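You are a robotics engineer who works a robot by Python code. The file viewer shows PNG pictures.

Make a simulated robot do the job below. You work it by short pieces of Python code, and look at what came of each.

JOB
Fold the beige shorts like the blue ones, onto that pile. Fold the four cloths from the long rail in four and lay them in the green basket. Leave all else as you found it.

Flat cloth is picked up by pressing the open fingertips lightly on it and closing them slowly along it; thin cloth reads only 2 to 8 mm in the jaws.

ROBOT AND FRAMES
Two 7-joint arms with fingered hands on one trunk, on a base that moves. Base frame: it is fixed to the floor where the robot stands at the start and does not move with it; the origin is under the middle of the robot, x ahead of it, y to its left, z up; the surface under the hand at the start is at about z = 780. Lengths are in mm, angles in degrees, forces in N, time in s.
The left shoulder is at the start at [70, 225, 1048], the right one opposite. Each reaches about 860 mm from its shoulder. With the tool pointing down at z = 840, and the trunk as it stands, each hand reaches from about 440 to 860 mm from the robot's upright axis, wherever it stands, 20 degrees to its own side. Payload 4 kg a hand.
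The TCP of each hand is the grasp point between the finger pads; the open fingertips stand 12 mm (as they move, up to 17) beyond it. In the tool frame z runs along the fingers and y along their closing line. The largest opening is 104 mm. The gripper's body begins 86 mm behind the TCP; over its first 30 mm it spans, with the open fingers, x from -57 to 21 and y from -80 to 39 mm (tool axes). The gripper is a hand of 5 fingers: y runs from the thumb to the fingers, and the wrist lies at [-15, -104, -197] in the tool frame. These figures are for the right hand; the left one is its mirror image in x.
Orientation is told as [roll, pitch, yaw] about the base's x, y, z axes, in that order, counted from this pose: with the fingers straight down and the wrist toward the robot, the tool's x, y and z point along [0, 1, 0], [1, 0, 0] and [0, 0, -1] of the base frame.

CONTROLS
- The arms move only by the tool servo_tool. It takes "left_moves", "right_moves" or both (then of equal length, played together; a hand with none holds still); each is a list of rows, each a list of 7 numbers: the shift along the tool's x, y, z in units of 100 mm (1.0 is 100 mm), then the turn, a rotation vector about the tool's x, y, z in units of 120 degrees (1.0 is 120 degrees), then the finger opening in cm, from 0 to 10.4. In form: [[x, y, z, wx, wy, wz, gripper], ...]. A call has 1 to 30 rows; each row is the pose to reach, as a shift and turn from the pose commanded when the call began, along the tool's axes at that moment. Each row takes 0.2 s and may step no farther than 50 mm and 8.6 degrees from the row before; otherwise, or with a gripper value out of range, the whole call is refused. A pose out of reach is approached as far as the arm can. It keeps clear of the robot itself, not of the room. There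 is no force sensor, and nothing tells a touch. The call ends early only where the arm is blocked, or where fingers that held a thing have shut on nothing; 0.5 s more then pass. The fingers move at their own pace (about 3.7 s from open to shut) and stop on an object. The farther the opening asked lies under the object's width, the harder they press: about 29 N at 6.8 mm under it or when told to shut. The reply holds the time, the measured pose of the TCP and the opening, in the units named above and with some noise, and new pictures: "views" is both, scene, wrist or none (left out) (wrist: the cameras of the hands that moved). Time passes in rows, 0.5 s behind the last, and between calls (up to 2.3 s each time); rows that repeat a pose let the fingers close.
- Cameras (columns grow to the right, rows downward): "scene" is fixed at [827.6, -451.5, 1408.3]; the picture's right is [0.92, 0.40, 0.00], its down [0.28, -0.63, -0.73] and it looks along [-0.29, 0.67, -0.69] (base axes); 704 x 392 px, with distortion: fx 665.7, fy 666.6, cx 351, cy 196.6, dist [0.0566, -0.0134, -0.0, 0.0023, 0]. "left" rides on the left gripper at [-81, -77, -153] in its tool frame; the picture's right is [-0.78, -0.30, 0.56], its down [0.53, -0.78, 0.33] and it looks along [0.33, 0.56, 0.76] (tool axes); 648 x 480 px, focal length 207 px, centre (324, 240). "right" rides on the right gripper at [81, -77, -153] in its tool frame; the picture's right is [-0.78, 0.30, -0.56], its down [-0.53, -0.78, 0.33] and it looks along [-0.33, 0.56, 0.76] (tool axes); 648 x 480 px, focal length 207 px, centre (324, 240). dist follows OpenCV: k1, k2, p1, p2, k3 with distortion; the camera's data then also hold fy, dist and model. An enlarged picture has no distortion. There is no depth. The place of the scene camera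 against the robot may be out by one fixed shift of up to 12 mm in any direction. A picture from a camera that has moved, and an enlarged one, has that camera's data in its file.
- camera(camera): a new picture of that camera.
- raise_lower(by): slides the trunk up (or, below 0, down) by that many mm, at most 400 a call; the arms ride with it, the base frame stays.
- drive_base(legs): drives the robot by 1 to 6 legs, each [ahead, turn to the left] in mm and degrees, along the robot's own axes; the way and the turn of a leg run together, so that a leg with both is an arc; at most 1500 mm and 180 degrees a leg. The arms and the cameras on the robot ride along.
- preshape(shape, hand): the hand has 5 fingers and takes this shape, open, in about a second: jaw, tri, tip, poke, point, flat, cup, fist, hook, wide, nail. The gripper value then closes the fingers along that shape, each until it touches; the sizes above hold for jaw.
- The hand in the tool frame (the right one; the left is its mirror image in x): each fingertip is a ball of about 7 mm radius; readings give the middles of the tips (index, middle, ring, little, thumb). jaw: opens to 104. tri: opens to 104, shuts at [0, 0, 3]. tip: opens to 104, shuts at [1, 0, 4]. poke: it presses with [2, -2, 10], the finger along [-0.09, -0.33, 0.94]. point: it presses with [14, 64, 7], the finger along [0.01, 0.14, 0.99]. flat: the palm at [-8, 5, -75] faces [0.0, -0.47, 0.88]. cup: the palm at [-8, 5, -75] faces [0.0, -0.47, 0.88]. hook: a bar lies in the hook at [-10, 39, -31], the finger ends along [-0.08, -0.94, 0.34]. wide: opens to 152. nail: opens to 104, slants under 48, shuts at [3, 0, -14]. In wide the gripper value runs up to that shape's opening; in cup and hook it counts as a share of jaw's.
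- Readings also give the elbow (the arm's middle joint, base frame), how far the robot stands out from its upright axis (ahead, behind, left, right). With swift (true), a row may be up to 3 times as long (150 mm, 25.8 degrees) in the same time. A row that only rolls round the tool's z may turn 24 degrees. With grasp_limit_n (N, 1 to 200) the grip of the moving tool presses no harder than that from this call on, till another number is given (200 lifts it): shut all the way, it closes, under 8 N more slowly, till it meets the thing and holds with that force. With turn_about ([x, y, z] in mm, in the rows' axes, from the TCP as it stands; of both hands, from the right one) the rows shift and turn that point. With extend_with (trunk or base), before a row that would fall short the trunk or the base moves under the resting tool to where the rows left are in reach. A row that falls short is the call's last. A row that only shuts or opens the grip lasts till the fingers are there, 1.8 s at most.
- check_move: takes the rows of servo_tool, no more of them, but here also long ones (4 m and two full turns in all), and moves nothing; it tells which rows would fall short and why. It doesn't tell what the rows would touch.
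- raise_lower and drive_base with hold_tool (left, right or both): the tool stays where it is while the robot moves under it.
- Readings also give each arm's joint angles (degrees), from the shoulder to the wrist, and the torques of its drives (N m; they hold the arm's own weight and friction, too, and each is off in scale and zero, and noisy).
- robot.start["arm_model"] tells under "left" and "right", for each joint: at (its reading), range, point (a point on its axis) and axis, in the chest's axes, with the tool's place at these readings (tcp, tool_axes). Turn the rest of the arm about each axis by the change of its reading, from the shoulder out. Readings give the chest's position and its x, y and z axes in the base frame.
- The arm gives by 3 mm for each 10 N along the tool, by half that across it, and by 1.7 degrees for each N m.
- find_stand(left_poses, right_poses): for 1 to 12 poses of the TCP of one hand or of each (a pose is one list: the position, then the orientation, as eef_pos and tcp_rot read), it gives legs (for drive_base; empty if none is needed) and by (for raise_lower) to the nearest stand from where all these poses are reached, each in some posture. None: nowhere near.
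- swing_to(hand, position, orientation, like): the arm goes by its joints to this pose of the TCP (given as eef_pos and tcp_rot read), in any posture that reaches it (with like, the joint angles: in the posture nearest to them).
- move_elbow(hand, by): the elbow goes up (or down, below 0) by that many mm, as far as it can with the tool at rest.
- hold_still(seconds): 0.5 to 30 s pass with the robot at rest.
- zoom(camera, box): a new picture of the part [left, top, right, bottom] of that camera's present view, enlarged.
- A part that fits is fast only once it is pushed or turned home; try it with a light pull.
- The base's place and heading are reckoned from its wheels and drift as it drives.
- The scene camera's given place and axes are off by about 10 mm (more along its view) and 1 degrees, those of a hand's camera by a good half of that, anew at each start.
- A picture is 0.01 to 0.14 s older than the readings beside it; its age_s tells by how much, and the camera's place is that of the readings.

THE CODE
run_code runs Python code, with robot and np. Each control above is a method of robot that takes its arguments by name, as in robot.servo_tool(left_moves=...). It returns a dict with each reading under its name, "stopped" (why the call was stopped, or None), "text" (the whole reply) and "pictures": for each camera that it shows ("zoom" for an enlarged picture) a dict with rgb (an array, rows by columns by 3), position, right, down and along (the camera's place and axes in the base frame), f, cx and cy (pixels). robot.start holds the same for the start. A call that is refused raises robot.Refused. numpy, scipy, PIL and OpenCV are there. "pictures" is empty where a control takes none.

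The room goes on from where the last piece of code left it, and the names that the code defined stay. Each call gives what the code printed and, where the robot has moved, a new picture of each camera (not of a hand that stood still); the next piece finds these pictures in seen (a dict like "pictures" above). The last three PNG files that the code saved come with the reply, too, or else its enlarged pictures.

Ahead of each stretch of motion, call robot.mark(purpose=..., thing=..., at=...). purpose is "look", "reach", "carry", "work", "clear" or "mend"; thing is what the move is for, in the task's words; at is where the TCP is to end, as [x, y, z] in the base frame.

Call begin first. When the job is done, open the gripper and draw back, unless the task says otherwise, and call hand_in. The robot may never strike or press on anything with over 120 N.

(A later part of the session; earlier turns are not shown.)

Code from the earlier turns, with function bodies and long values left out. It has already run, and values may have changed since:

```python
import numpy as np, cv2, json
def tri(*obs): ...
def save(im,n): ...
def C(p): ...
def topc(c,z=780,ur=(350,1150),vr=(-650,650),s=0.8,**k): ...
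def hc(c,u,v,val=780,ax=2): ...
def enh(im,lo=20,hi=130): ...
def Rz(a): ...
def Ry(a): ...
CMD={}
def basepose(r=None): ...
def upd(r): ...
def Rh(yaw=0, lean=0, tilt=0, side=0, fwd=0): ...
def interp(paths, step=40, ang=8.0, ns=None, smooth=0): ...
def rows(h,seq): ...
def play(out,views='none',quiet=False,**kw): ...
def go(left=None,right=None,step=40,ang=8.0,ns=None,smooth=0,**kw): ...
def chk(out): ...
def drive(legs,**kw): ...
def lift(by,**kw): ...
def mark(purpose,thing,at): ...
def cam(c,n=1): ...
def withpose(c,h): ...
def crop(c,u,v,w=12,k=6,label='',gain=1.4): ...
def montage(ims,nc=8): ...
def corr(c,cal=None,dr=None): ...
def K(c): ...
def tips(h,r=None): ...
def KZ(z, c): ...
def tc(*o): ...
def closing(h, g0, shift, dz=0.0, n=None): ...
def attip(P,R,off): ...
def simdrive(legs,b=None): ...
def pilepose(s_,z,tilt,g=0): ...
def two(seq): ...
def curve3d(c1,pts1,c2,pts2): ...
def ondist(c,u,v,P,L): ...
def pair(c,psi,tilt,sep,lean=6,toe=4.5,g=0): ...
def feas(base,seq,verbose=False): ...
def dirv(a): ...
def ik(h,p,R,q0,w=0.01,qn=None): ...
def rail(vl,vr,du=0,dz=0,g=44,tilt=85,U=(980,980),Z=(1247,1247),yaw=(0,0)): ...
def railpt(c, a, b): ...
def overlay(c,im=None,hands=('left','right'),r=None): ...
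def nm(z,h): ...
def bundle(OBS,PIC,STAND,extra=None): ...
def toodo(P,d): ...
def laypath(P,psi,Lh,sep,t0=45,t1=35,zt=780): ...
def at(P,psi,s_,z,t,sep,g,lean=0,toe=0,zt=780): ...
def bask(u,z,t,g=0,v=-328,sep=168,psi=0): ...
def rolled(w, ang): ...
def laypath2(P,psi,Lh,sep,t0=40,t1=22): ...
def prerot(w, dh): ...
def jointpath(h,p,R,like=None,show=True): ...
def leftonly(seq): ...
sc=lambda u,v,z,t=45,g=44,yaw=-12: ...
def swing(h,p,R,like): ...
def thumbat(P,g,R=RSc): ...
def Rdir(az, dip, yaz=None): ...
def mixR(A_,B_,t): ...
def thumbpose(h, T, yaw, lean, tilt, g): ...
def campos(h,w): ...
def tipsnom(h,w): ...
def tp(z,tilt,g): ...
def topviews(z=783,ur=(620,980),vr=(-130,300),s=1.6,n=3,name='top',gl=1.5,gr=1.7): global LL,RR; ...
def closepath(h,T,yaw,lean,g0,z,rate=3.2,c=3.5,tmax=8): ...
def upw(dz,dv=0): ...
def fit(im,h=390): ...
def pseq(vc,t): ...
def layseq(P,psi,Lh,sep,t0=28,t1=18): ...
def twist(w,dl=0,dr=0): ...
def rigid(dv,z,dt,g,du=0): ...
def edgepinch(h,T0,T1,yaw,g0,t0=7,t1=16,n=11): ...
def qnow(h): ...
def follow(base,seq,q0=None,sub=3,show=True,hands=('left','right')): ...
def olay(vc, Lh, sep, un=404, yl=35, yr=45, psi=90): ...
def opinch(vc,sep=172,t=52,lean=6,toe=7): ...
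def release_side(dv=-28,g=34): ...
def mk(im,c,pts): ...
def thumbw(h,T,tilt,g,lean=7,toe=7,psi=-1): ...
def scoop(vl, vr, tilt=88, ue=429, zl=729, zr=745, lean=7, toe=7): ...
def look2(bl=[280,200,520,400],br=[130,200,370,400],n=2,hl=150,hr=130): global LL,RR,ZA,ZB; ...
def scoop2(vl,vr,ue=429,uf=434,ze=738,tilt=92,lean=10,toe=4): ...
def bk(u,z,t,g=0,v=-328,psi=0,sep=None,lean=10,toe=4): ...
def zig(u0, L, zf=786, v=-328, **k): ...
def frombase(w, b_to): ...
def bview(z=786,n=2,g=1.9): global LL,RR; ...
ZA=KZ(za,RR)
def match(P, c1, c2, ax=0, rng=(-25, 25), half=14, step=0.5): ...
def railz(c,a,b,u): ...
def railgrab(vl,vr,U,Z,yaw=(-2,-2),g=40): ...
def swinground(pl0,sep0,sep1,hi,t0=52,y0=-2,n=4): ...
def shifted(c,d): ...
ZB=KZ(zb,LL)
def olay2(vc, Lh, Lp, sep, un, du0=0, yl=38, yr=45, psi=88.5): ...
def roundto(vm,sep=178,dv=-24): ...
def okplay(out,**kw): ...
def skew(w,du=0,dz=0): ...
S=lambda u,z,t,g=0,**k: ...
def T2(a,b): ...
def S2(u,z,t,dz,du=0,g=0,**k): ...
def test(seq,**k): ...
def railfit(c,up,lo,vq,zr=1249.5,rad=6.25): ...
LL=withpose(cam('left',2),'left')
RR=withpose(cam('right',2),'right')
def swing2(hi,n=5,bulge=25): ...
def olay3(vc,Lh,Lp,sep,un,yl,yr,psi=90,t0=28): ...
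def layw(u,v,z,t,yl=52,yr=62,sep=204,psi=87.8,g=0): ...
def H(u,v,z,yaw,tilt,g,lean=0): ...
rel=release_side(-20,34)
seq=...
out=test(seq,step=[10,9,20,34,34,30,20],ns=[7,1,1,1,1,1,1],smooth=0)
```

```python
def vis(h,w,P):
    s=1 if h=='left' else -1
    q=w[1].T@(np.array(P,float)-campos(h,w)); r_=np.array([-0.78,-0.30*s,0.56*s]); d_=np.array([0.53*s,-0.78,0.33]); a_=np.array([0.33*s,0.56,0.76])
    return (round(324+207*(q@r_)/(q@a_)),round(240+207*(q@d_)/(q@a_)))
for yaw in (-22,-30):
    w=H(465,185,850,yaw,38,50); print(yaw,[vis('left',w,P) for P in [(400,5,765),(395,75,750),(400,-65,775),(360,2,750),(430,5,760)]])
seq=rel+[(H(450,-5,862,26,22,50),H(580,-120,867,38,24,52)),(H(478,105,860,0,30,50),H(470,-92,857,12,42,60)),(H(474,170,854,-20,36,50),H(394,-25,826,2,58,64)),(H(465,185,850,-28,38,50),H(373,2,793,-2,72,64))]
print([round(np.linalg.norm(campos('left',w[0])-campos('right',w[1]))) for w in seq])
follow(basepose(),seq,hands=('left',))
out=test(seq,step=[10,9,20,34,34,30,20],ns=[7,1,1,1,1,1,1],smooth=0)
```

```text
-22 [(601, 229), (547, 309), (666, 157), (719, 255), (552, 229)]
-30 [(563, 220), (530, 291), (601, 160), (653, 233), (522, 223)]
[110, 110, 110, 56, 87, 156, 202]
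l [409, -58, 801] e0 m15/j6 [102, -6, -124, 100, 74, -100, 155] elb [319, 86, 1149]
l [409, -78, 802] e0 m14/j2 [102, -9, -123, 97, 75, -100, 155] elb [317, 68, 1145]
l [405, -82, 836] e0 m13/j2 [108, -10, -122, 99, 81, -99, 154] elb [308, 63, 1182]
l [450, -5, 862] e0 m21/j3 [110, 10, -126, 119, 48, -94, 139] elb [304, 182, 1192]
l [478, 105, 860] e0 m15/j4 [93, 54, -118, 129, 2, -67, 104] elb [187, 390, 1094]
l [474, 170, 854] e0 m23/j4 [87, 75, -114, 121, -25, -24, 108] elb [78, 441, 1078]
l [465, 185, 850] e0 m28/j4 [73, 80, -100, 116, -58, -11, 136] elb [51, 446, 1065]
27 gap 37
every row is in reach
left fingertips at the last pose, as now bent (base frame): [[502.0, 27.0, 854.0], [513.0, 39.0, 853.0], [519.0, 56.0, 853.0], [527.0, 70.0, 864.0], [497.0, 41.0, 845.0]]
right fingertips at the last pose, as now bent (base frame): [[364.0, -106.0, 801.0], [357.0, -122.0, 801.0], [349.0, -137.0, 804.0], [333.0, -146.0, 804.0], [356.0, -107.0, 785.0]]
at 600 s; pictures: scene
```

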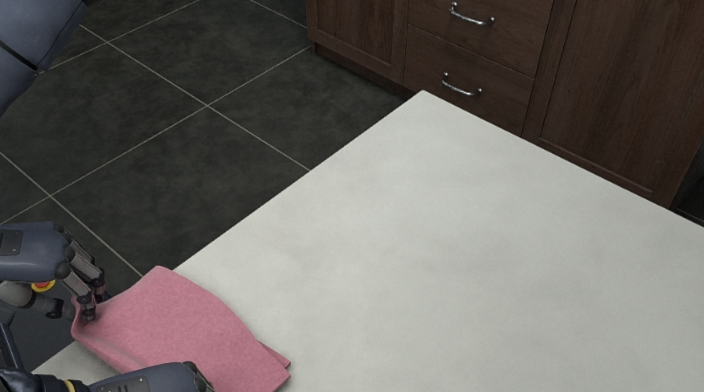

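```python
seq=rel+[(H(440,0,862,26,22,50),H(598,-118,864,48,20,52)),(H(474,108,860,0,30,50),H(520,-120,864,24,34,58)),(H(474,170,854,-22,36,50),H(430,-65,846,6,50,62)),(H(467,182,851,-29,38,50),H(386,-18,818,0,62,64)),(H(465,185,850,-31,38,50),H(373,2,793,-2,72,64))]
out=interp(two(seq),step=[10,9,20,34,36,36,30,20],ns=[7,1,1,1,1,1,1,1])
g_=[round(np.linalg.norm(campos('left',a)-campos('right',b_))) for a,b_ in zip(out['left'],out['right'])]; print(g_)
if min(g_)>=65:
    mark('clear','pink cloth',[510,-85,836])
    n0=12
    r=okplay({h:out[h][:n0] for h in out})
    mark('reach','pink cloth',[373,2,793])
    r=okplay({h:out[h][n0:] for h in out})
    look2([470,130,648,310],[170,200,400,400],n=2,hl=170,hr=170)
```

```text
[110, 110, 110, 110, 110, 110, 110, 110, 110, 110, 110, 110, 100, 94, 93, 99, 92, 97, 113, 135, 139, 146, 156, 168, 168, 172, 178, 191, 207]
gap 110
left [404.9 -81.1 836.4] dev [-0.5  0.9  0.4] ang 0.2 grip 46.8 q [93, -3, -109, 99, 65, -115, 150] elb [ 327.  101. 1107.]
right [610.4 -91.6 836.4] dev [-0.9 -0.4  0.4] ang 0.2 grip 47.4 q [75, 26, -80, 69, 96, -40, -26] elb [ 324. -438. 1018.]
base [ -61.5 -107.7    3.3 1095.9] t 603.2 stopped None
gap 92
left [465.  185.6 850.1] dev [-0.   0.6  0.1] ang 0.1 grip 49.4 q [72, 80, -100, 114, -85, -9, 161] elb [  53.  446. 1069.]
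right [372.7   1.9 793.4] dev [-0.3 -0.1  0.4] ang 0.1 grip 62.1 q [27, 2, -94, 88, -81, -99, 93] elb [ 172. -312.  802.]
base [ -61.5 -107.7    3.3 1096.1] t 607.3 stopped None
at 607 s; pictures: scene, right, left, zz.png
```

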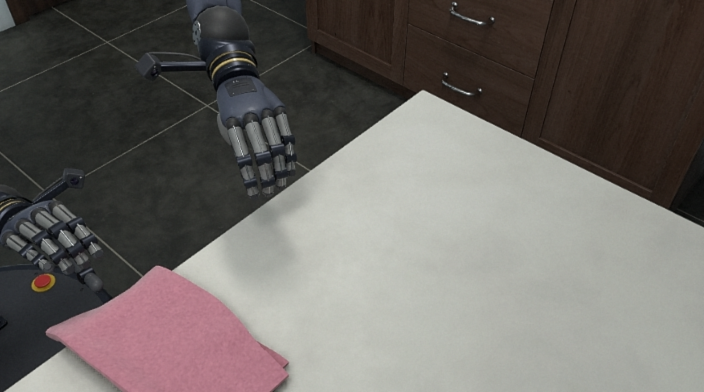

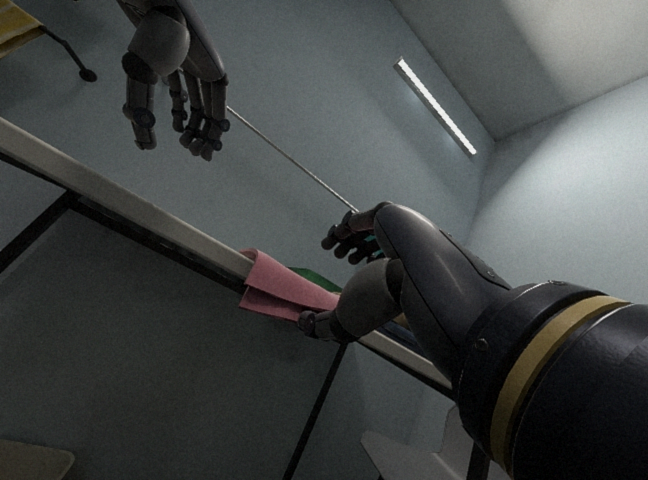

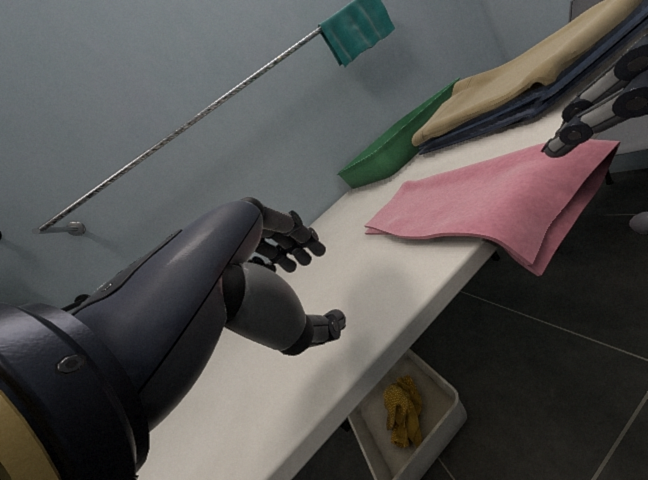

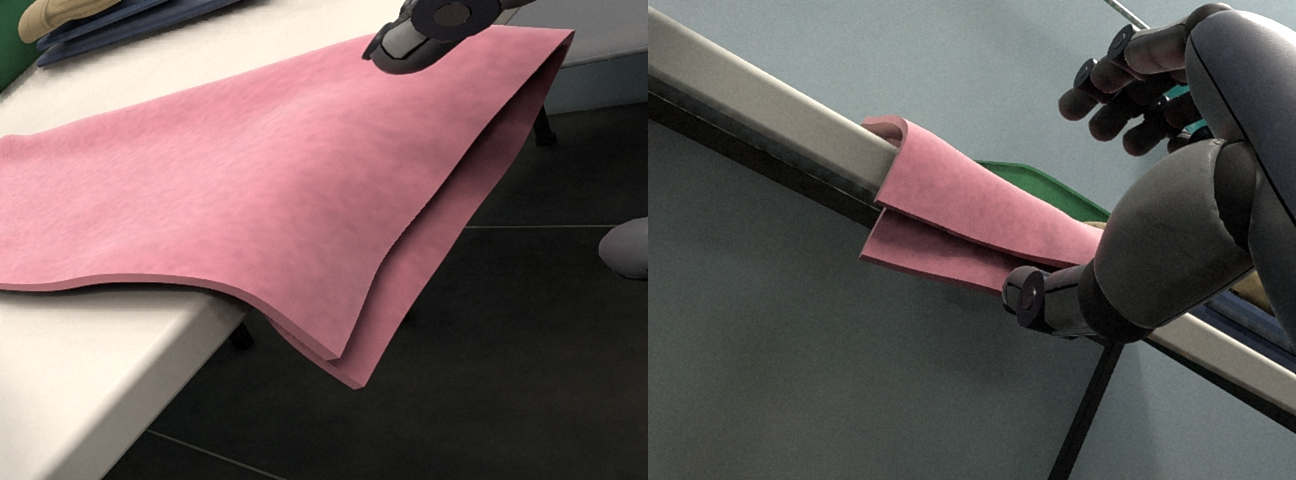

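```python
def curve(pb,pa):
    pb=np.array(pb,float); t=np.linspace(0,len(pb)-1,200); X=np.interp(t,np.arange(len(pb)),pb[:,0]); Y=np.interp(t,np.arange(len(pb)),pb[:,1]); o=[]
    for a in pa:
        best=min(((lambda q:(sum(q[1]),q[0]))(tri((ZB,x,y),(ZA,a[0]-648,a[1]))[::1]) for x,y in zip(X,Y)),key=lambda q:q[0])
        o.append((C(best[1]).round(0).tolist(),round(float(best[0]),1)))
    return o
print(T2((335,358),(877,201)),T2((358,388),(862,256)))
print('low',curve([(362,385),(398,325),(440,268),(470,222),(520,152),(545,100),(571,40)],[(900,268),(931,277),(965,285),(1000,294)]))
print('top',curve([(340,357),(362,310),(385,255),(425,203),(465,148),(520,85),(570,32)],[(930,222),(990,244),(1020,253),(1050,260)]))
print('edge',[hc(ZB,x,y,780) for x,y in [(40,470),(130,380),(205,305)]],[hc(ZB,x,y,758) for x,y in [(105,475),(180,395),(243,320)]])
print('thumb',tips('right')[4].round(1))
Sk=shifted(withpose(cam('scene',2),None),[9+14,-4,0]); save(topc(Sk,785,(360,700),(-120,160),2.2,grid=50,gain=1.0),'top')
```

```text
([405.0, 54.0, 756.0], [0.1, 0.1]) ([408.0, 48.0, 736.0], [0.5, 0.5])
low [([407.0, 32.0, 738.0], 0.0), ([406.0, 19.0, 740.0], 0.2), ([404.0, 6.0, 743.0], 0.0), ([403.0, -10.0, 746.0], 0.2)]
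top [([406.0, 32.0, 758.0], 0.0), ([408.0, 3.0, 762.0], 0.2), ([406.0, -11.0, 765.0], 0.0), ([404.0, -24.0, 768.0], 0.2)]
edge [array([438.7, 139.1, 780. ]), array([434.6,  96.4, 780. ]), array([431. ,  59.3, 780. ])] [array([438.5, 121.8, 758. ]), array([435.7,  82.5, 758. ]), array([435.1,  44.2, 758. ])]
thumb [363.7   2.3 754.7]
at 607 s; pictures: top.png
```

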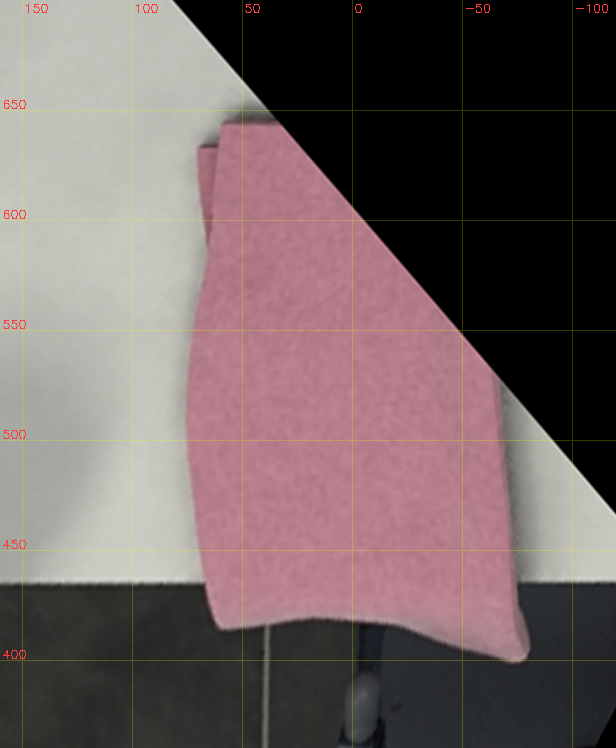

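```python
def tw(u,v,z,t,g,h='right',psi=-2): return thumbw(h,[u,v,z],t,g,0,0,psi)
path=[tw(385,-6,733,80,64),tw(413,-8,732,84,64),tw(421,-8,742,84,58),tw(421,-8,757,84,42),tw(420,-8,769,84,20),tw(419,-8,774,84,4),tw(419,-8,774,84,0),tw(419,-8,774,84,0)]
out=interp({'right':path},step=[14,14,8,8,8,8,8,8],ang=5,ns=[2,2,2,3,4,3,1,1])
mark('reach','pink cloth',np.round(path[-1][0]).tolist())
r=okplay(out,grasp_limit_n=16)
print(tips('right').round(1).tolist())
look2([470,110,648,310],[170,180,400,380],n=2,hl=170,hr=170)
```

```text
left [464.6 185.8 850.3] dev [-0.4  0.8  0.3] ang 0.1 grip 49.4 q [72, 80, -100, 114, -84, -9, 161] elb [  53.  446. 1068.]
right [417.   -7.8 784.5] dev [-0.5  0.2  0.8] ang 0.1 grip 3.4 q [29, 1, -92, 74, -91, -97, 105] elb [ 179. -307.  805.]
base [ -61.5 -107.7    3.3 1095.3] t 612.4 stopped None
[[421.7, -2.7, 793.1], [421.6, -19.1, 792.4], [417.4, -36.6, 789.8], [404.1, -48.5, 791.6], [418.7, -7.6, 777.2]]
at 613 s; pictures: scene, right, zz.png
```

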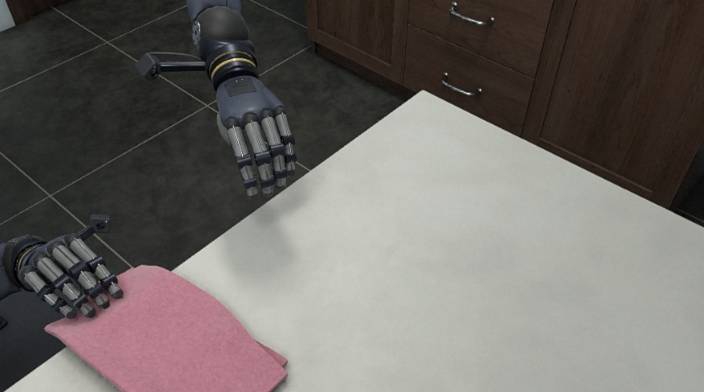

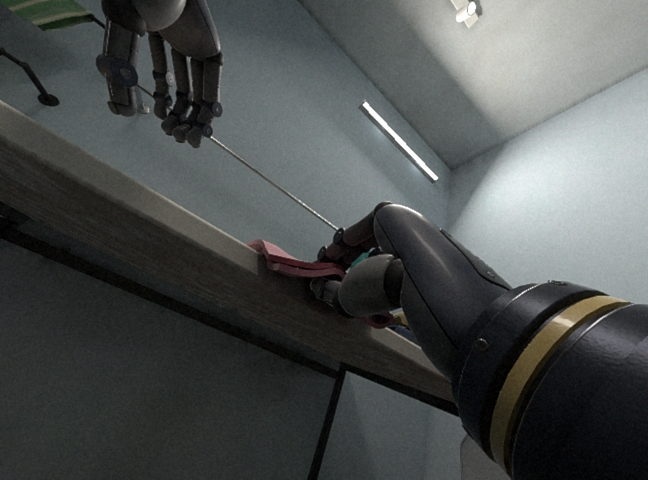

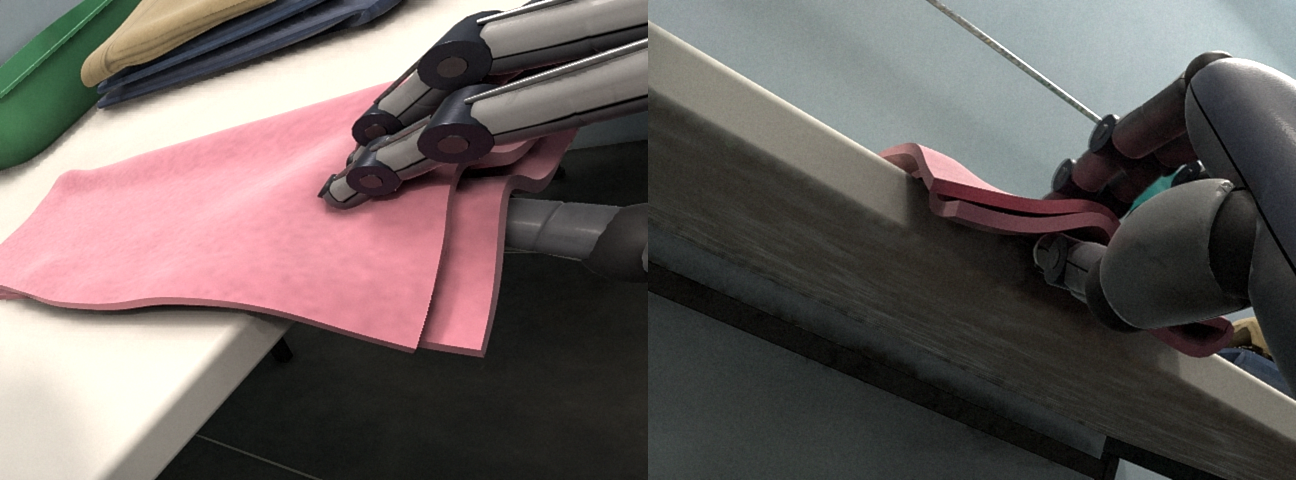

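```python
print(T2((415,349),(933,180)),T2((483,354),(947,215)))
BS=(248,-138,-13.3)
wl,wr=frombase((H(895,-45,1005,-38,28,50),H(728,-272,1112,0,27,0)),BS)
print(wl[0].round(),wr[0].round())
mid=lambda a:(CMD['left'][0]*(1-a)+wl[0]*a,mixR(CMD['left'][1],wl[1],a),50)
seq=[(mid(0.1),H(431,-8,825,-2,72,0)),(mid(0.35),H(465,-10,900,-1,56,0)),(mid(0.7),H(488,-22,1000,3,42,0)),(mid(0.95),H(468,-60,1080,11,32,0)),((wl[0],wl[1],50),wr)]
qs=follow(basepose(),seq)
w=H(895,-45,1005,-38,28,50); print([vis('left',w,P) for P in [(750,-272,860),(730,-272,1100),(830,-272,810),(950,-272,810),(830,-412,810),(830,-200,810)]])
out=interp(two(seq),step=[16,28,34,34,24],smooth=1)
mark('carry','pink cloth',np.round(wr[0]).tolist())
r=okplay(out)
look2([430,60,648,420],[100,200,400,480],n=1,hl=170,hr=170)
```

```text
([391.0, 52.0, 767.0], [0.1, 0.1]) ([381.0, 45.0, 759.0], [1.4, 1.4])
[ 532.  166. 1005.] [ 437.  -99. 1112.]
l [472, 183, 866] e0 m29/j7 [83, 79, -108, 114, -63, -7, 143] elb [58, 445, 1079]
l [488, 178, 904] e0 m27/j3 [102, 76, -120, 116, 0, -8, 87] elb [72, 442, 1105]
l [512, 172, 958] e0 m29/j4 [110, 72, -118, 115, 46, -18, 50] elb [91, 436, 1127]
l [529, 167, 997] e0 m30/j3 [116, 68, -117, 112, 59, -25, 43] elb [108, 427, 1150]
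l [532, 166, 1005] e0 m30/j3 [118, 67, -117, 112, 61, -26, 42] elb [111, 425, 1155]
r [431, -8, 825] e0 m27/j2 [27, 4, -82, 91, -82, -87, 91] elb [172, -323, 802]
r [465, -10, 900] e0 m26/j2 [35, 3, -72, 106, -55, -87, 69] elb [215, -315, 828]
r [488, -22, 1000] e0 m20/j6 [46, -2, -55, 114, -28, -95, 47] elb [263, -284, 875]
r [468, -60, 1080] e0 m20/j6 [100, 22, -81, 121, 35, -95, 85] elb [335, -415, 1153]
r [437, -99, 1112] e0 m18/j4 [114, 33, -84, 126, 54, -84, 84] elb [293, -474, 1214]
[(673, 209), (842, -360), (550, 239), (455, 233), (581, 168), (531, 283)]
gap 109
left [ 531.4  166.5 1005.5] dev [-0.5  0.3  0.5] ang 0.3 grip 49.4 q [139, 59, -146, 112, 47, -15, 67] elb [ 111.  405. 1221.]
right [ 435.9  -98.2 1112.2] dev [-0.9  0.8  0.2] ang 0.1 grip 1.3 q [72, 11, -40, 126, 26, -115, 48] elb [ 340. -360. 1011.]
base [ -61.5 -107.7    3.3 1094.8] t 617.1 stopped None
at 618 s; pictures: scene, right, left, zz.png
```

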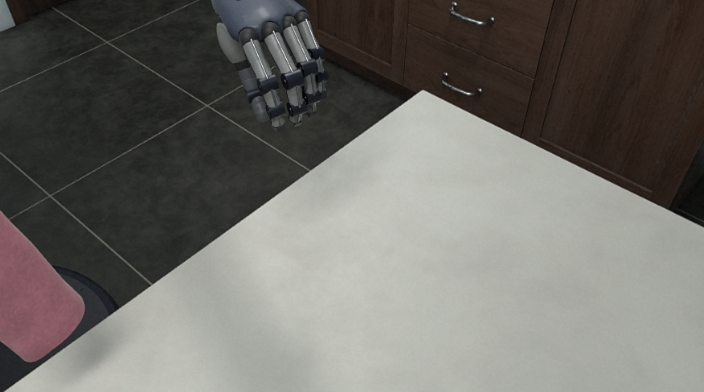

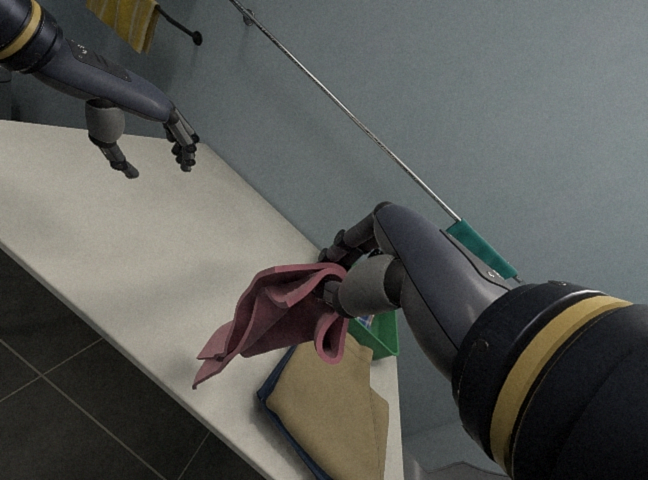

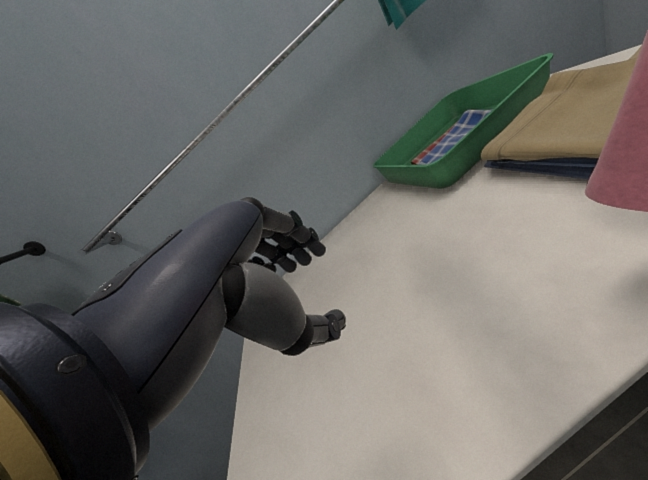

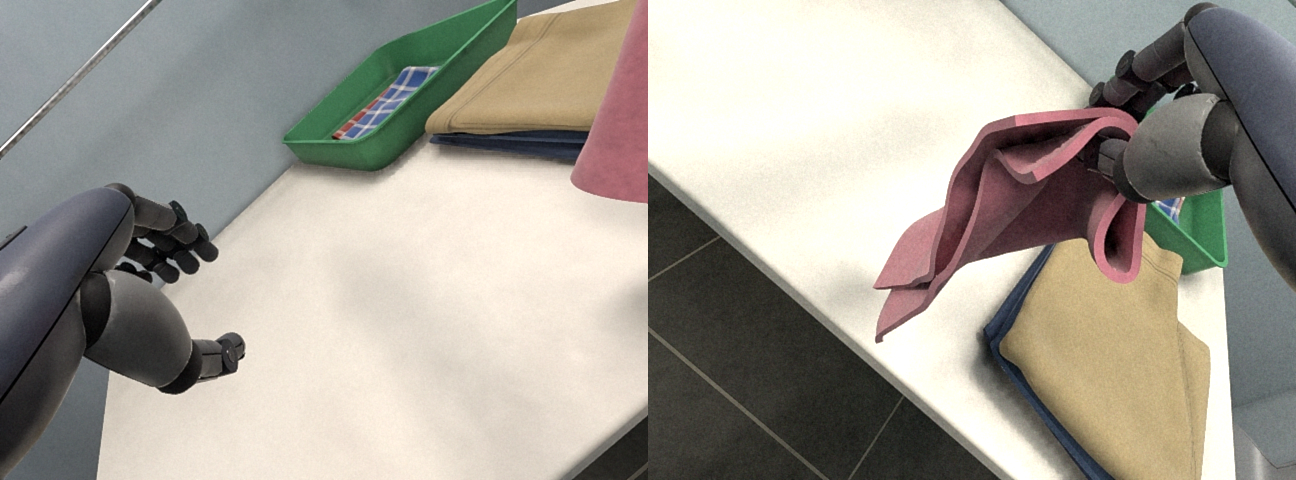

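```python
look2([540,40,648,240],[180,240,380,400],n=2,hl=170,hr=130)
SC=withpose(cam('scene',2),None); Sk=shifted(SC,[23,-4,0])
print('right',[hc(ZA,x,y,893).round() for x,y in []])
save(np.hstack([topc(K(RR),893,(330,560),(-220,20),2.2,grid=50,gain=2.0),topc(Sk,893,(330,560),(-220,20),2.2,grid=50,gain=1.4)]),'top')
```

```text
right []
at 620 s; pictures: zz.png, top.png
```

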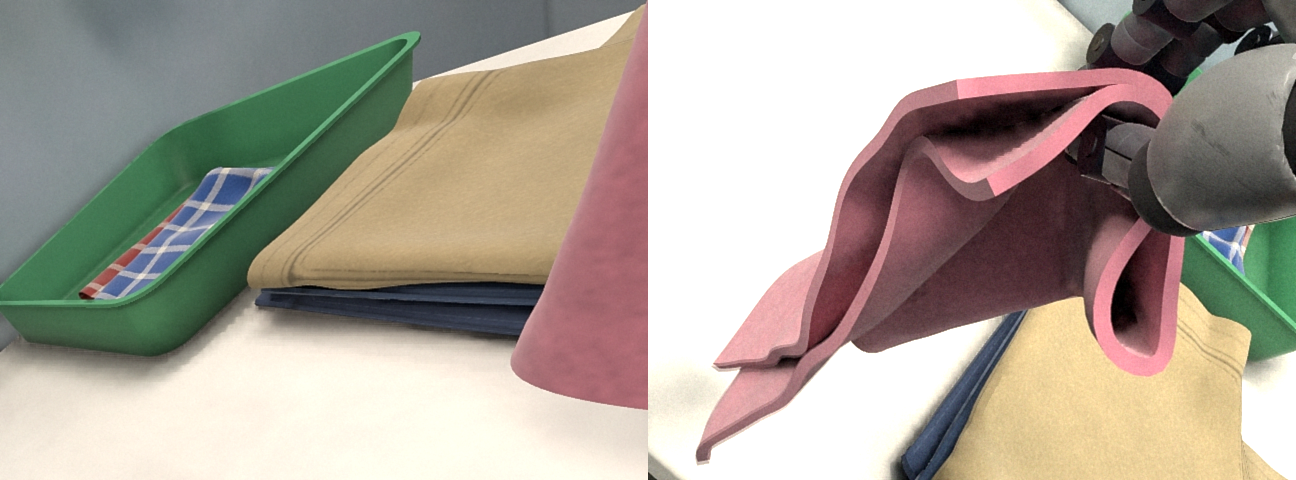

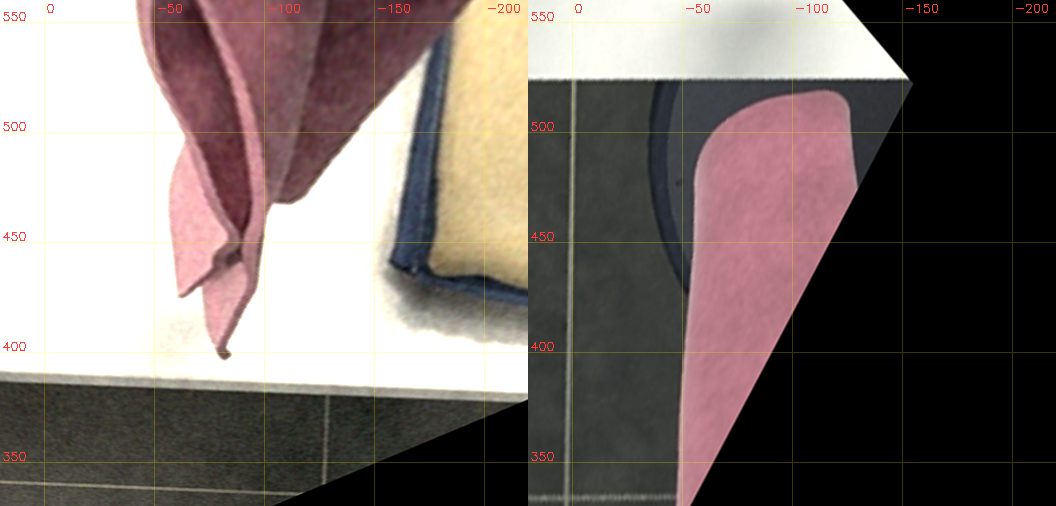

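```python
pathR=[H(392,-45,1062,8,16,0),H(368,0,1005,0,8,0),H(378,8,925,-2,-2,0),H(408,8,862,-2,-12,0),H(450,8,838,-2,-20,0),H(510,6,840,-2,-20,0),H(550,4,880,-2,-12,0)]
follow(basepose(),[(None,w) for w in pathR],hands=('right',))
def test1(h,path,**k):
    out=interp({h:path},**k); n=len(out[h]); idx=np.unique(np.linspace(0,n-1,min(n,30)).round().astype(int))
    print(n,robot.check_move(**{h+'_moves':rows(h,[out[h][i] for i in idx])})['text'][:600]); return out
out=test1('right',pathR,step=30)
print('gap',[round(np.linalg.norm(campos('left',CMD['left'])-campos('right',w))) for w in pathR], campos('left',CMD['left']).round(),[campos('right',w).round().tolist() for w in pathR])
```

```text
r [392, -45, 1062] e0 m24/j4 [121, 16, -92, 120, 67, -90, 101] elb [303, -384, 1259]
r [368, 0, 1005] e0 m25/j2 [124, 2, -100, 112, 77, -87, 114] elb [296, -306, 1277]
r [378, 8, 925] e0 m25/j2 [109, 2, -101, 106, 73, -87, 111] elb [333, -301, 1200]
r [408, 8, 862] e0 m27/j2 [95, 4, -98, 96, 69, -85, 99] elb [350, -313, 1120]
r [450, 8, 838] e0 m26/j2 [87, 3, -93, 81, 71, -85, 84] elb [351, -308, 1078]
r [510, 6, 840] e0 m23/j2 [86, 0, -90, 66, 70, -83, 72] elb [349, -290, 1072]
r [550, 4, 880] e0 m22/j2 [90, -1, -90, 63, 67, -81, 71] elb [349, -287, 1095]
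19 every row is in reach
right fingertips at the last pose, as now bent (base frame): [[534.0, -157.0, 875.0], [527.0, -173.0, 876.0], [518.0, -186.0, 880.0], [517.0, -203.0, 891.0], [517.0, -158.0, 880.0]]
gap [183, 126, 84, 92, 125, 162, 159] [ 372.  142. 1104.] [[266.0, 19.0, 1188.0], [270.0, 81.0, 1146.0], [309.0, 91.0, 1081.0], [367.0, 90.0, 1028.0], [433.0, 90.0, 1008.0], [493.0, 88.0, 1010.0], [509.0, 86.0, 1046.0]]
at 620 s; pictures: scene
```

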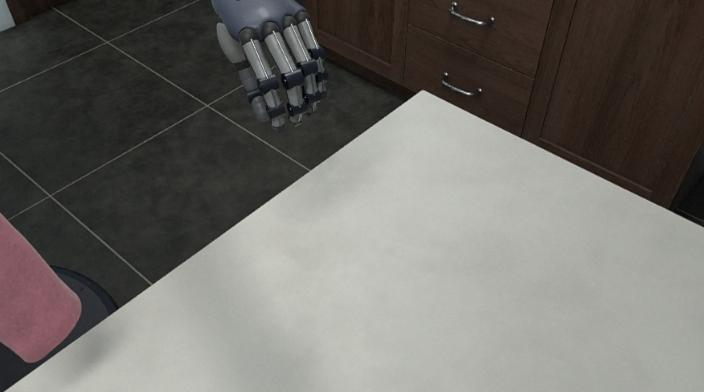

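```python
wl=H(478,195,880,-33,35,50)
print([vis('left',wl,P) for P in [(395,-20,770),(395,-90,770),(560,-20,890),(430,-20,850),(520,-20,790)]])
mid=lambda a:(CMD['left'][0]*(1-a)+wl[0]*a,mixR(CMD['left'][1],wl[1],a),50)
pathR=[H(392,-58,1062,8,16,0),H(368,-20,1005,0,8,0),H(378,-12,925,-2,-2,0),H(408,-12,862,-2,-12,0),H(450,-12,840,-2,-20,0),H(490,-14,842,-2,-22,0)]
seq=list(zip([mid(a) for a in (0.35,0.7,1,1,1,1)],pathR))
follow(basepose(),seq,hands=('left',))
out=interp(two(seq),step=[28,26,28,24,16,14],smooth=1)
mark('mend','pink cloth',[490,-14,842])
r=okplay(out)
if r is not None: look2([440,60,648,330],[130,200,400,440],n=2,hl=170,hr=170)
```

```text
[(598, 208), (628, 161), (401, 152), (520, 146), (456, 202)]
l [513, 176, 961] e0 m27/j3 [113, 72, -120, 114, 55, -16, 41] elb [90, 436, 1132]
l [494, 186, 918] e0 m29/j3 [103, 77, -118, 113, 54, -6, 34] elb [71, 443, 1107]
l [478, 195, 880] e0 m28/j3 [97, 78, -119, 111, 44, 4, 38] elb [61, 445, 1095]
l [478, 195, 880] e0 m30/j3 [96, 79, -117, 111, 41, 4, 41] elb [60, 445, 1094]
l [478, 195, 880] e0 m30/j3 [95, 79, -117, 111, 40, 4, 42] elb [60, 445, 1094]
l [478, 195, 880] e0 m30/j3 [95, 79, -117, 111, 40, 4, 42] elb [60, 445, 1093]
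gap 167
left [477.1 195.6 881. ] dev [-0.9  0.6  1. ] ang 0.3 grip 49.5 q [94, 79, -116, 112, 35, 3, 47] elb [  59.  446. 1094.]
right [489.7 -15.  842.3] dev [-0.3 -1.   0.3] ang 0.4 grip 1.2 q [85, 5, -88, 74, 70, -86, 75] elb [ 351. -319. 1067.]
base [ -61.5 -107.7    3.3 1097.3] t 625.1 stopped None
at 626 s; pictures: scene, right, left, zz.png
```

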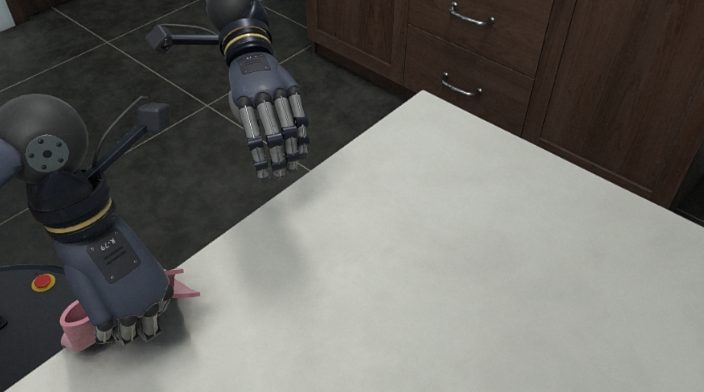

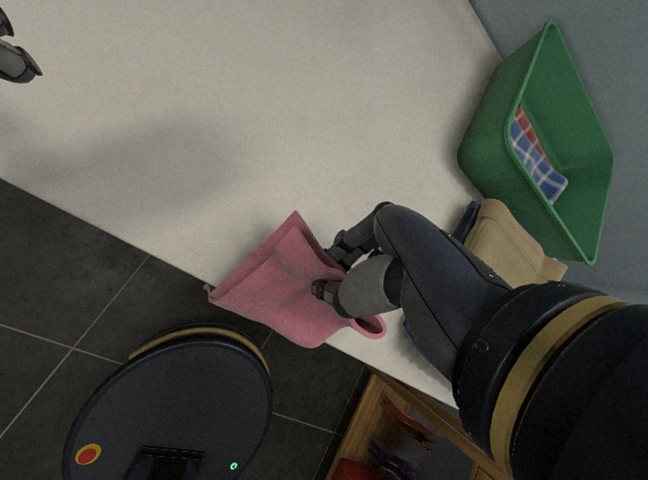

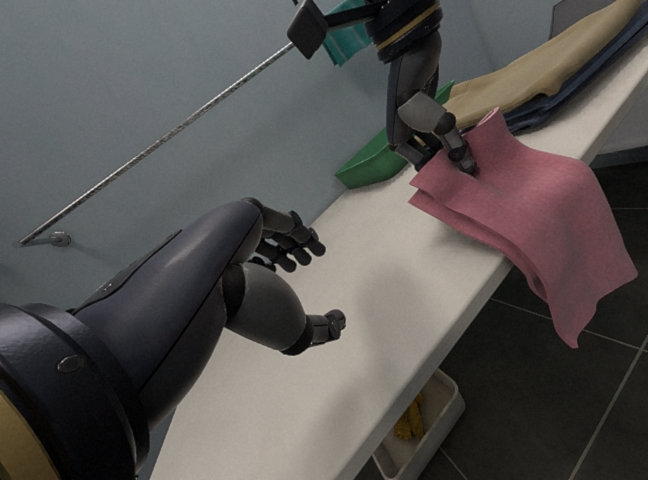

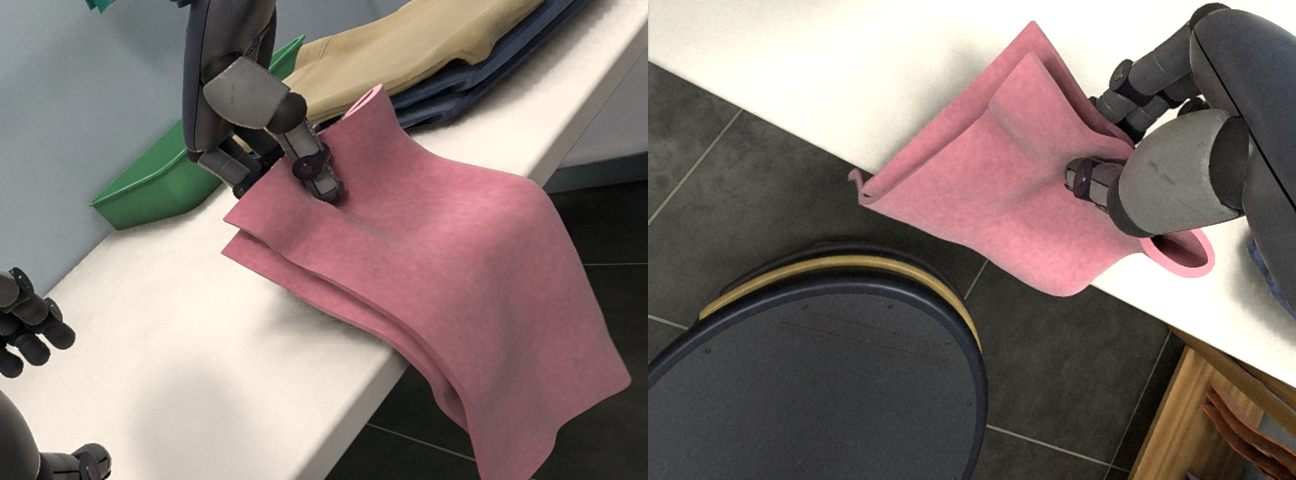

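```python
out=interp({'right':[H(535,-16,842,-2,-22,0),H(578,-18,845,-2,-20,0)]},step=15)
r=okplay(out)
look2([380,80,648,300],[130,200,400,440],n=2,hl=170,hr=170)
save(np.hstack([topc(K(LL),786,(360,640),(-120,100),2.2,grid=50,gain=1.3),topc(K(RR),786,(360,640),(-120,100),2.2,grid=50,gain=1.3)]),'top')
```

```text
left [477.2 195.9 880.9] dev [-0.8  0.9  0.9] ang 0.3 grip 49.5 q [96, 79, -118, 112, 34, 3, 47] elb [  59.  446. 1094.]
right [577.4 -18.5 844.9] dev [-0.6 -0.5 -0.1] ang 0.2 grip 1.2 q [86, -3, -88, 48, 71, -80, 58] elb [ 347. -272. 1073.]
base [ -61.5 -107.7    3.3 1094.8] t 627.7 stopped None
at 628 s; pictures: scene, right, zz.png, top.png
```

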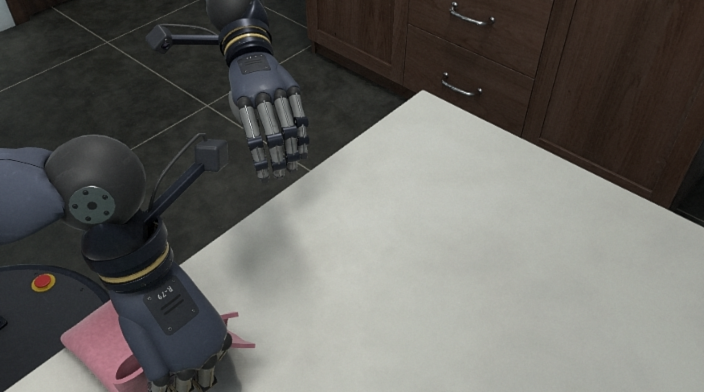

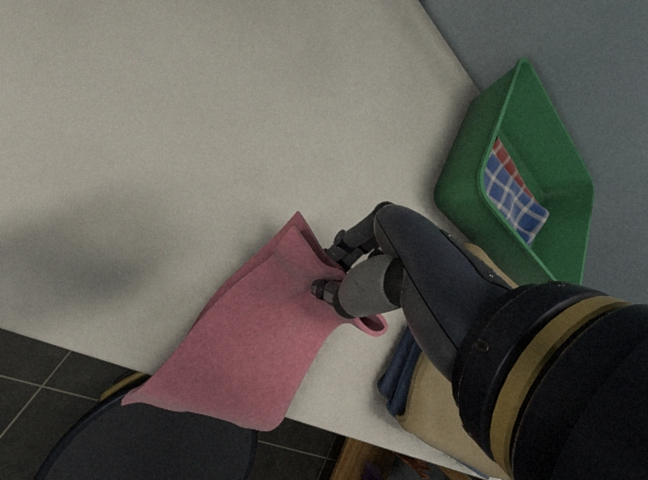

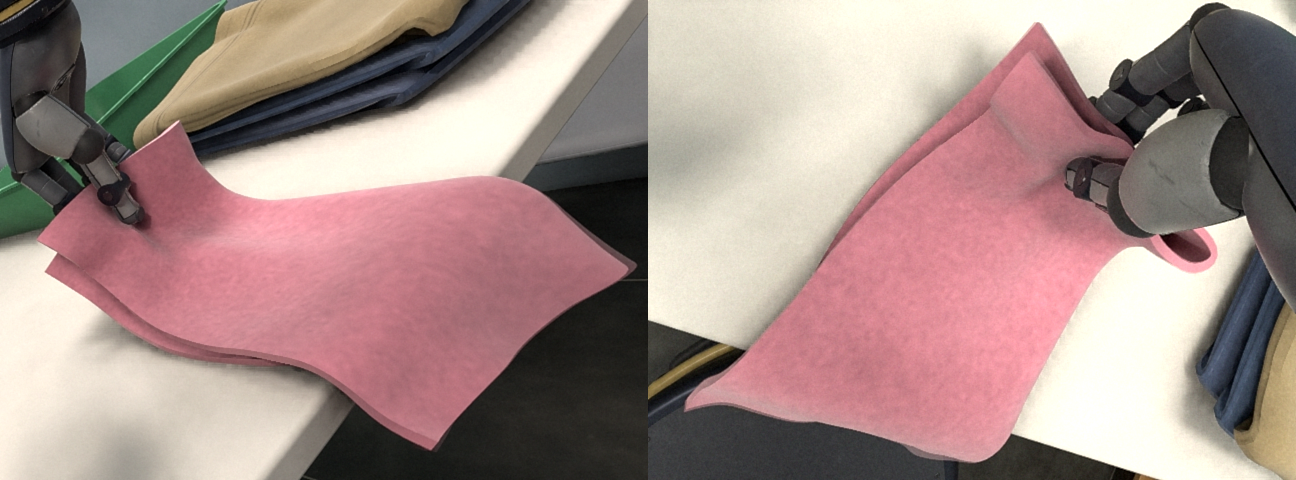

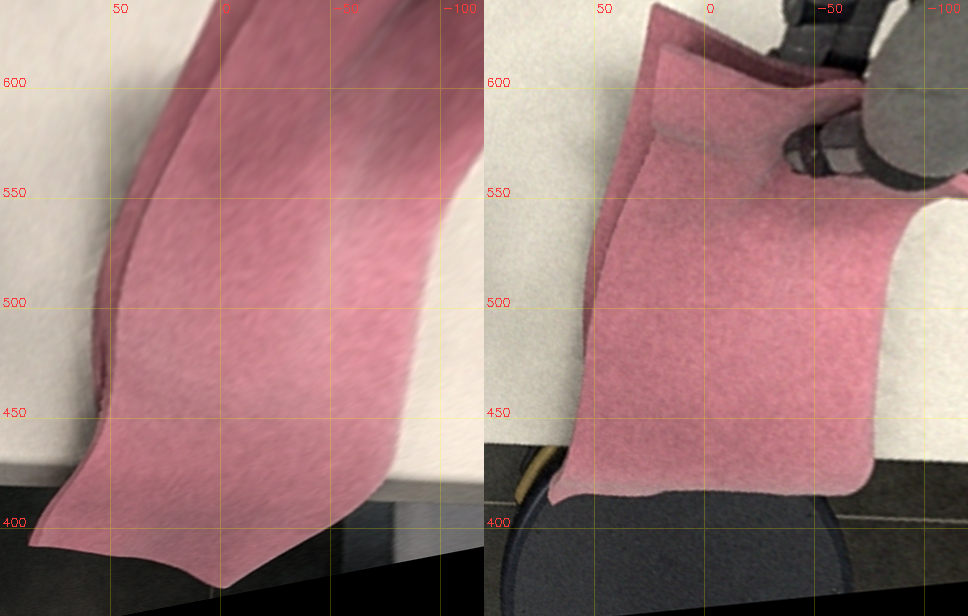

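```python
look2([500,130,648,300],[100,330,300,460],n=1,hl=140,hr=170); im1=np.hstack([enh(ZB['rgb'],0,140),enh(ZA['rgb'],0,170)]); save(im1,'z1'); ZB1,ZA1=ZB,ZA
look2([380,80,648,300],[130,200,400,440],n=1,hl=170,hr=170)
```

```text
at 629 s; pictures: z1.png, zz.png
```

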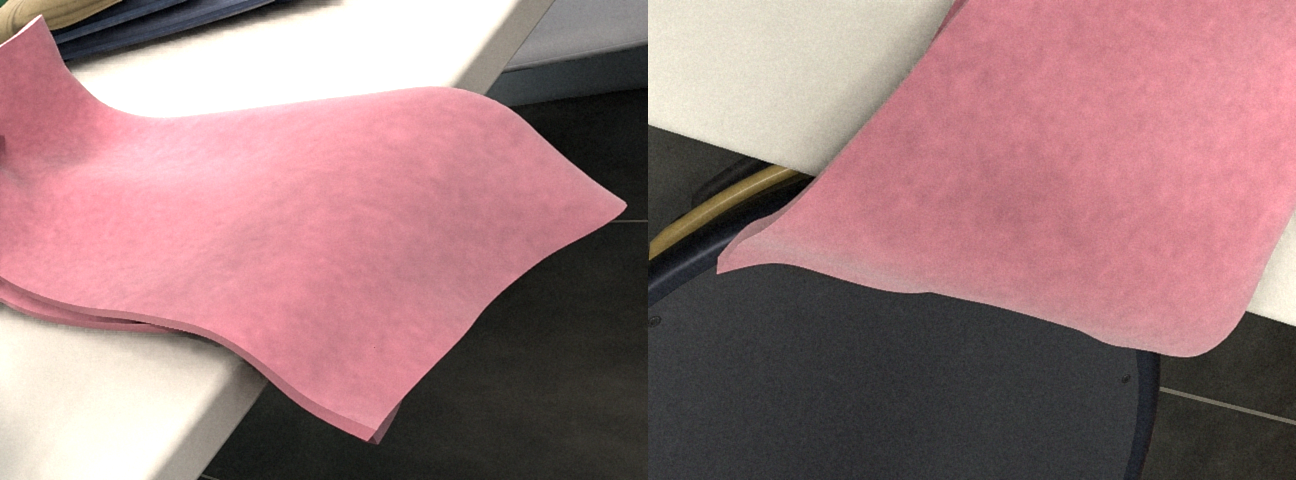

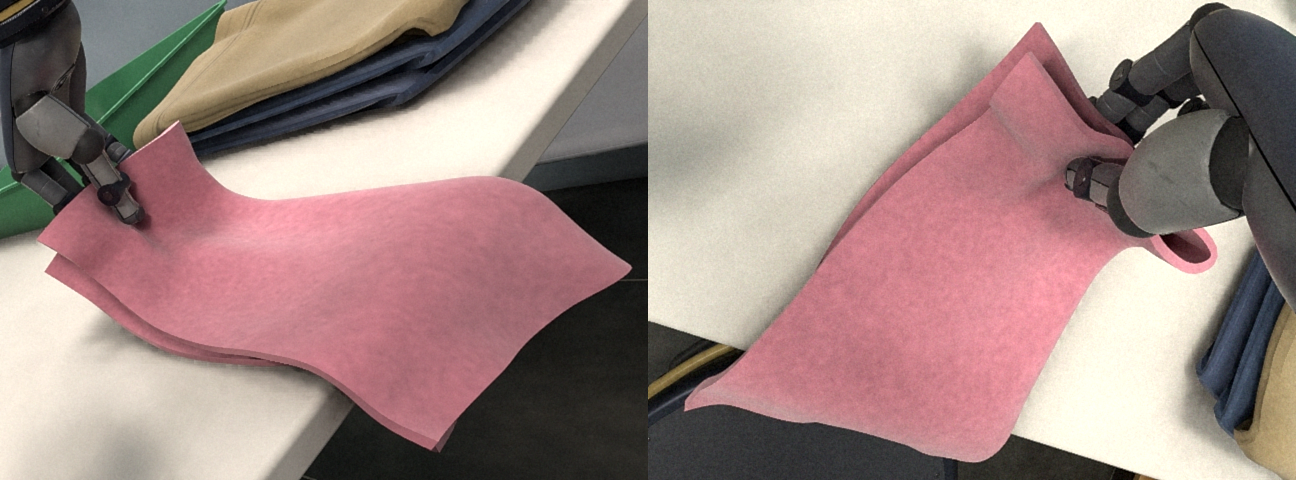

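```python
print('free hem',tc((ZB1,372,437),(ZA1,70,272)))
print('held top hem',T2((38,240),(1031,52)),'held low hem',T2((46,271),(1038,22)),'held fold',T2((177,122),(1212,265)))
def onv(c,x,y,v):
    o=C(np.array(c['position'],float)); p=hc(c,x,y,700); return (o+(p-o)*(v-o[1])/(p[1]-o[1])).round()
print('fold corner',[onv(ZB1,627,205,v) for v in (-65,-72,-80)])
print('mid edge',[onv(ZB1,497,298,v) for v in (0,-8,-15)])
print('edge',hc(ZA1,0,123,780).round(),hc(ZA1,160,175,780).round(),hc(ZA1,640,324,780).round(),hc(ZB1,460,78,780).round(),hc(ZB1,240,355,780).round())
```

```text
free hem ([400.0, 70.0, 766.0], [1.4, 1.4])
held top hem ([598.0, 34.0, 870.0], [0.1, 0.1]) held low hem ([620.0, 31.0, 840.0], [0.4, 0.4]) held fold ([560.0, -85.0, 870.0], [0.5, 0.5])
fold corner [array([389., -65., 734.]), array([391., -72., 728.]), array([393., -80., 721.])]
mid edge [array([398.,   0., 752.]), array([401.,  -8., 744.]), array([404., -15., 737.])]
edge [436. 102. 780.] [434.  63. 780.] [ 427. -100.  780.] [425. -89. 780.] [434.  59. 780.]
at 629 s; pictures: none, as the robot has not moved
```

```python
mark('work','pink cloth',[480,0,864])
out=interp({'right':[H(592,3,860,4,-15,0),H(572,3,884,3,-8,0),H(526,1,891,1,0,0),H(482,0,864,0,6,0)]},step=[11,16,23,20],ang=5,smooth=1)
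r=okplay(out)
look2([420,80,648,290],[100,180,400,440],n=1,hl=170,hr=170)
save(np.hstack([topc(K(LL),786,(360,640),(-120,100),2.2,grid=50,gain=1.3),topc(K(RR),786,(360,640),(-120,100),2.2,grid=50,gain=1.3)]),'top')
```

```text
left [477.  195.6 881. ] dev [-1.   0.6  1. ] ang 0.3 grip 49.5 q [95, 79, -117, 112, 35, 3, 47] elb [  59.  446. 1094.]
right [481.2  -0.4 864. ] dev [-0.8 -0.4  0. ] ang 0.2 grip 0.6 q [90, 6, -98, 96, 46, -86, 97] elb [ 353. -323. 1093.]
base [ -61.5 -107.7    3.3 1095.6] t 632.2 stopped None
at 632 s; pictures: scene, right, zz.png, top.png
```

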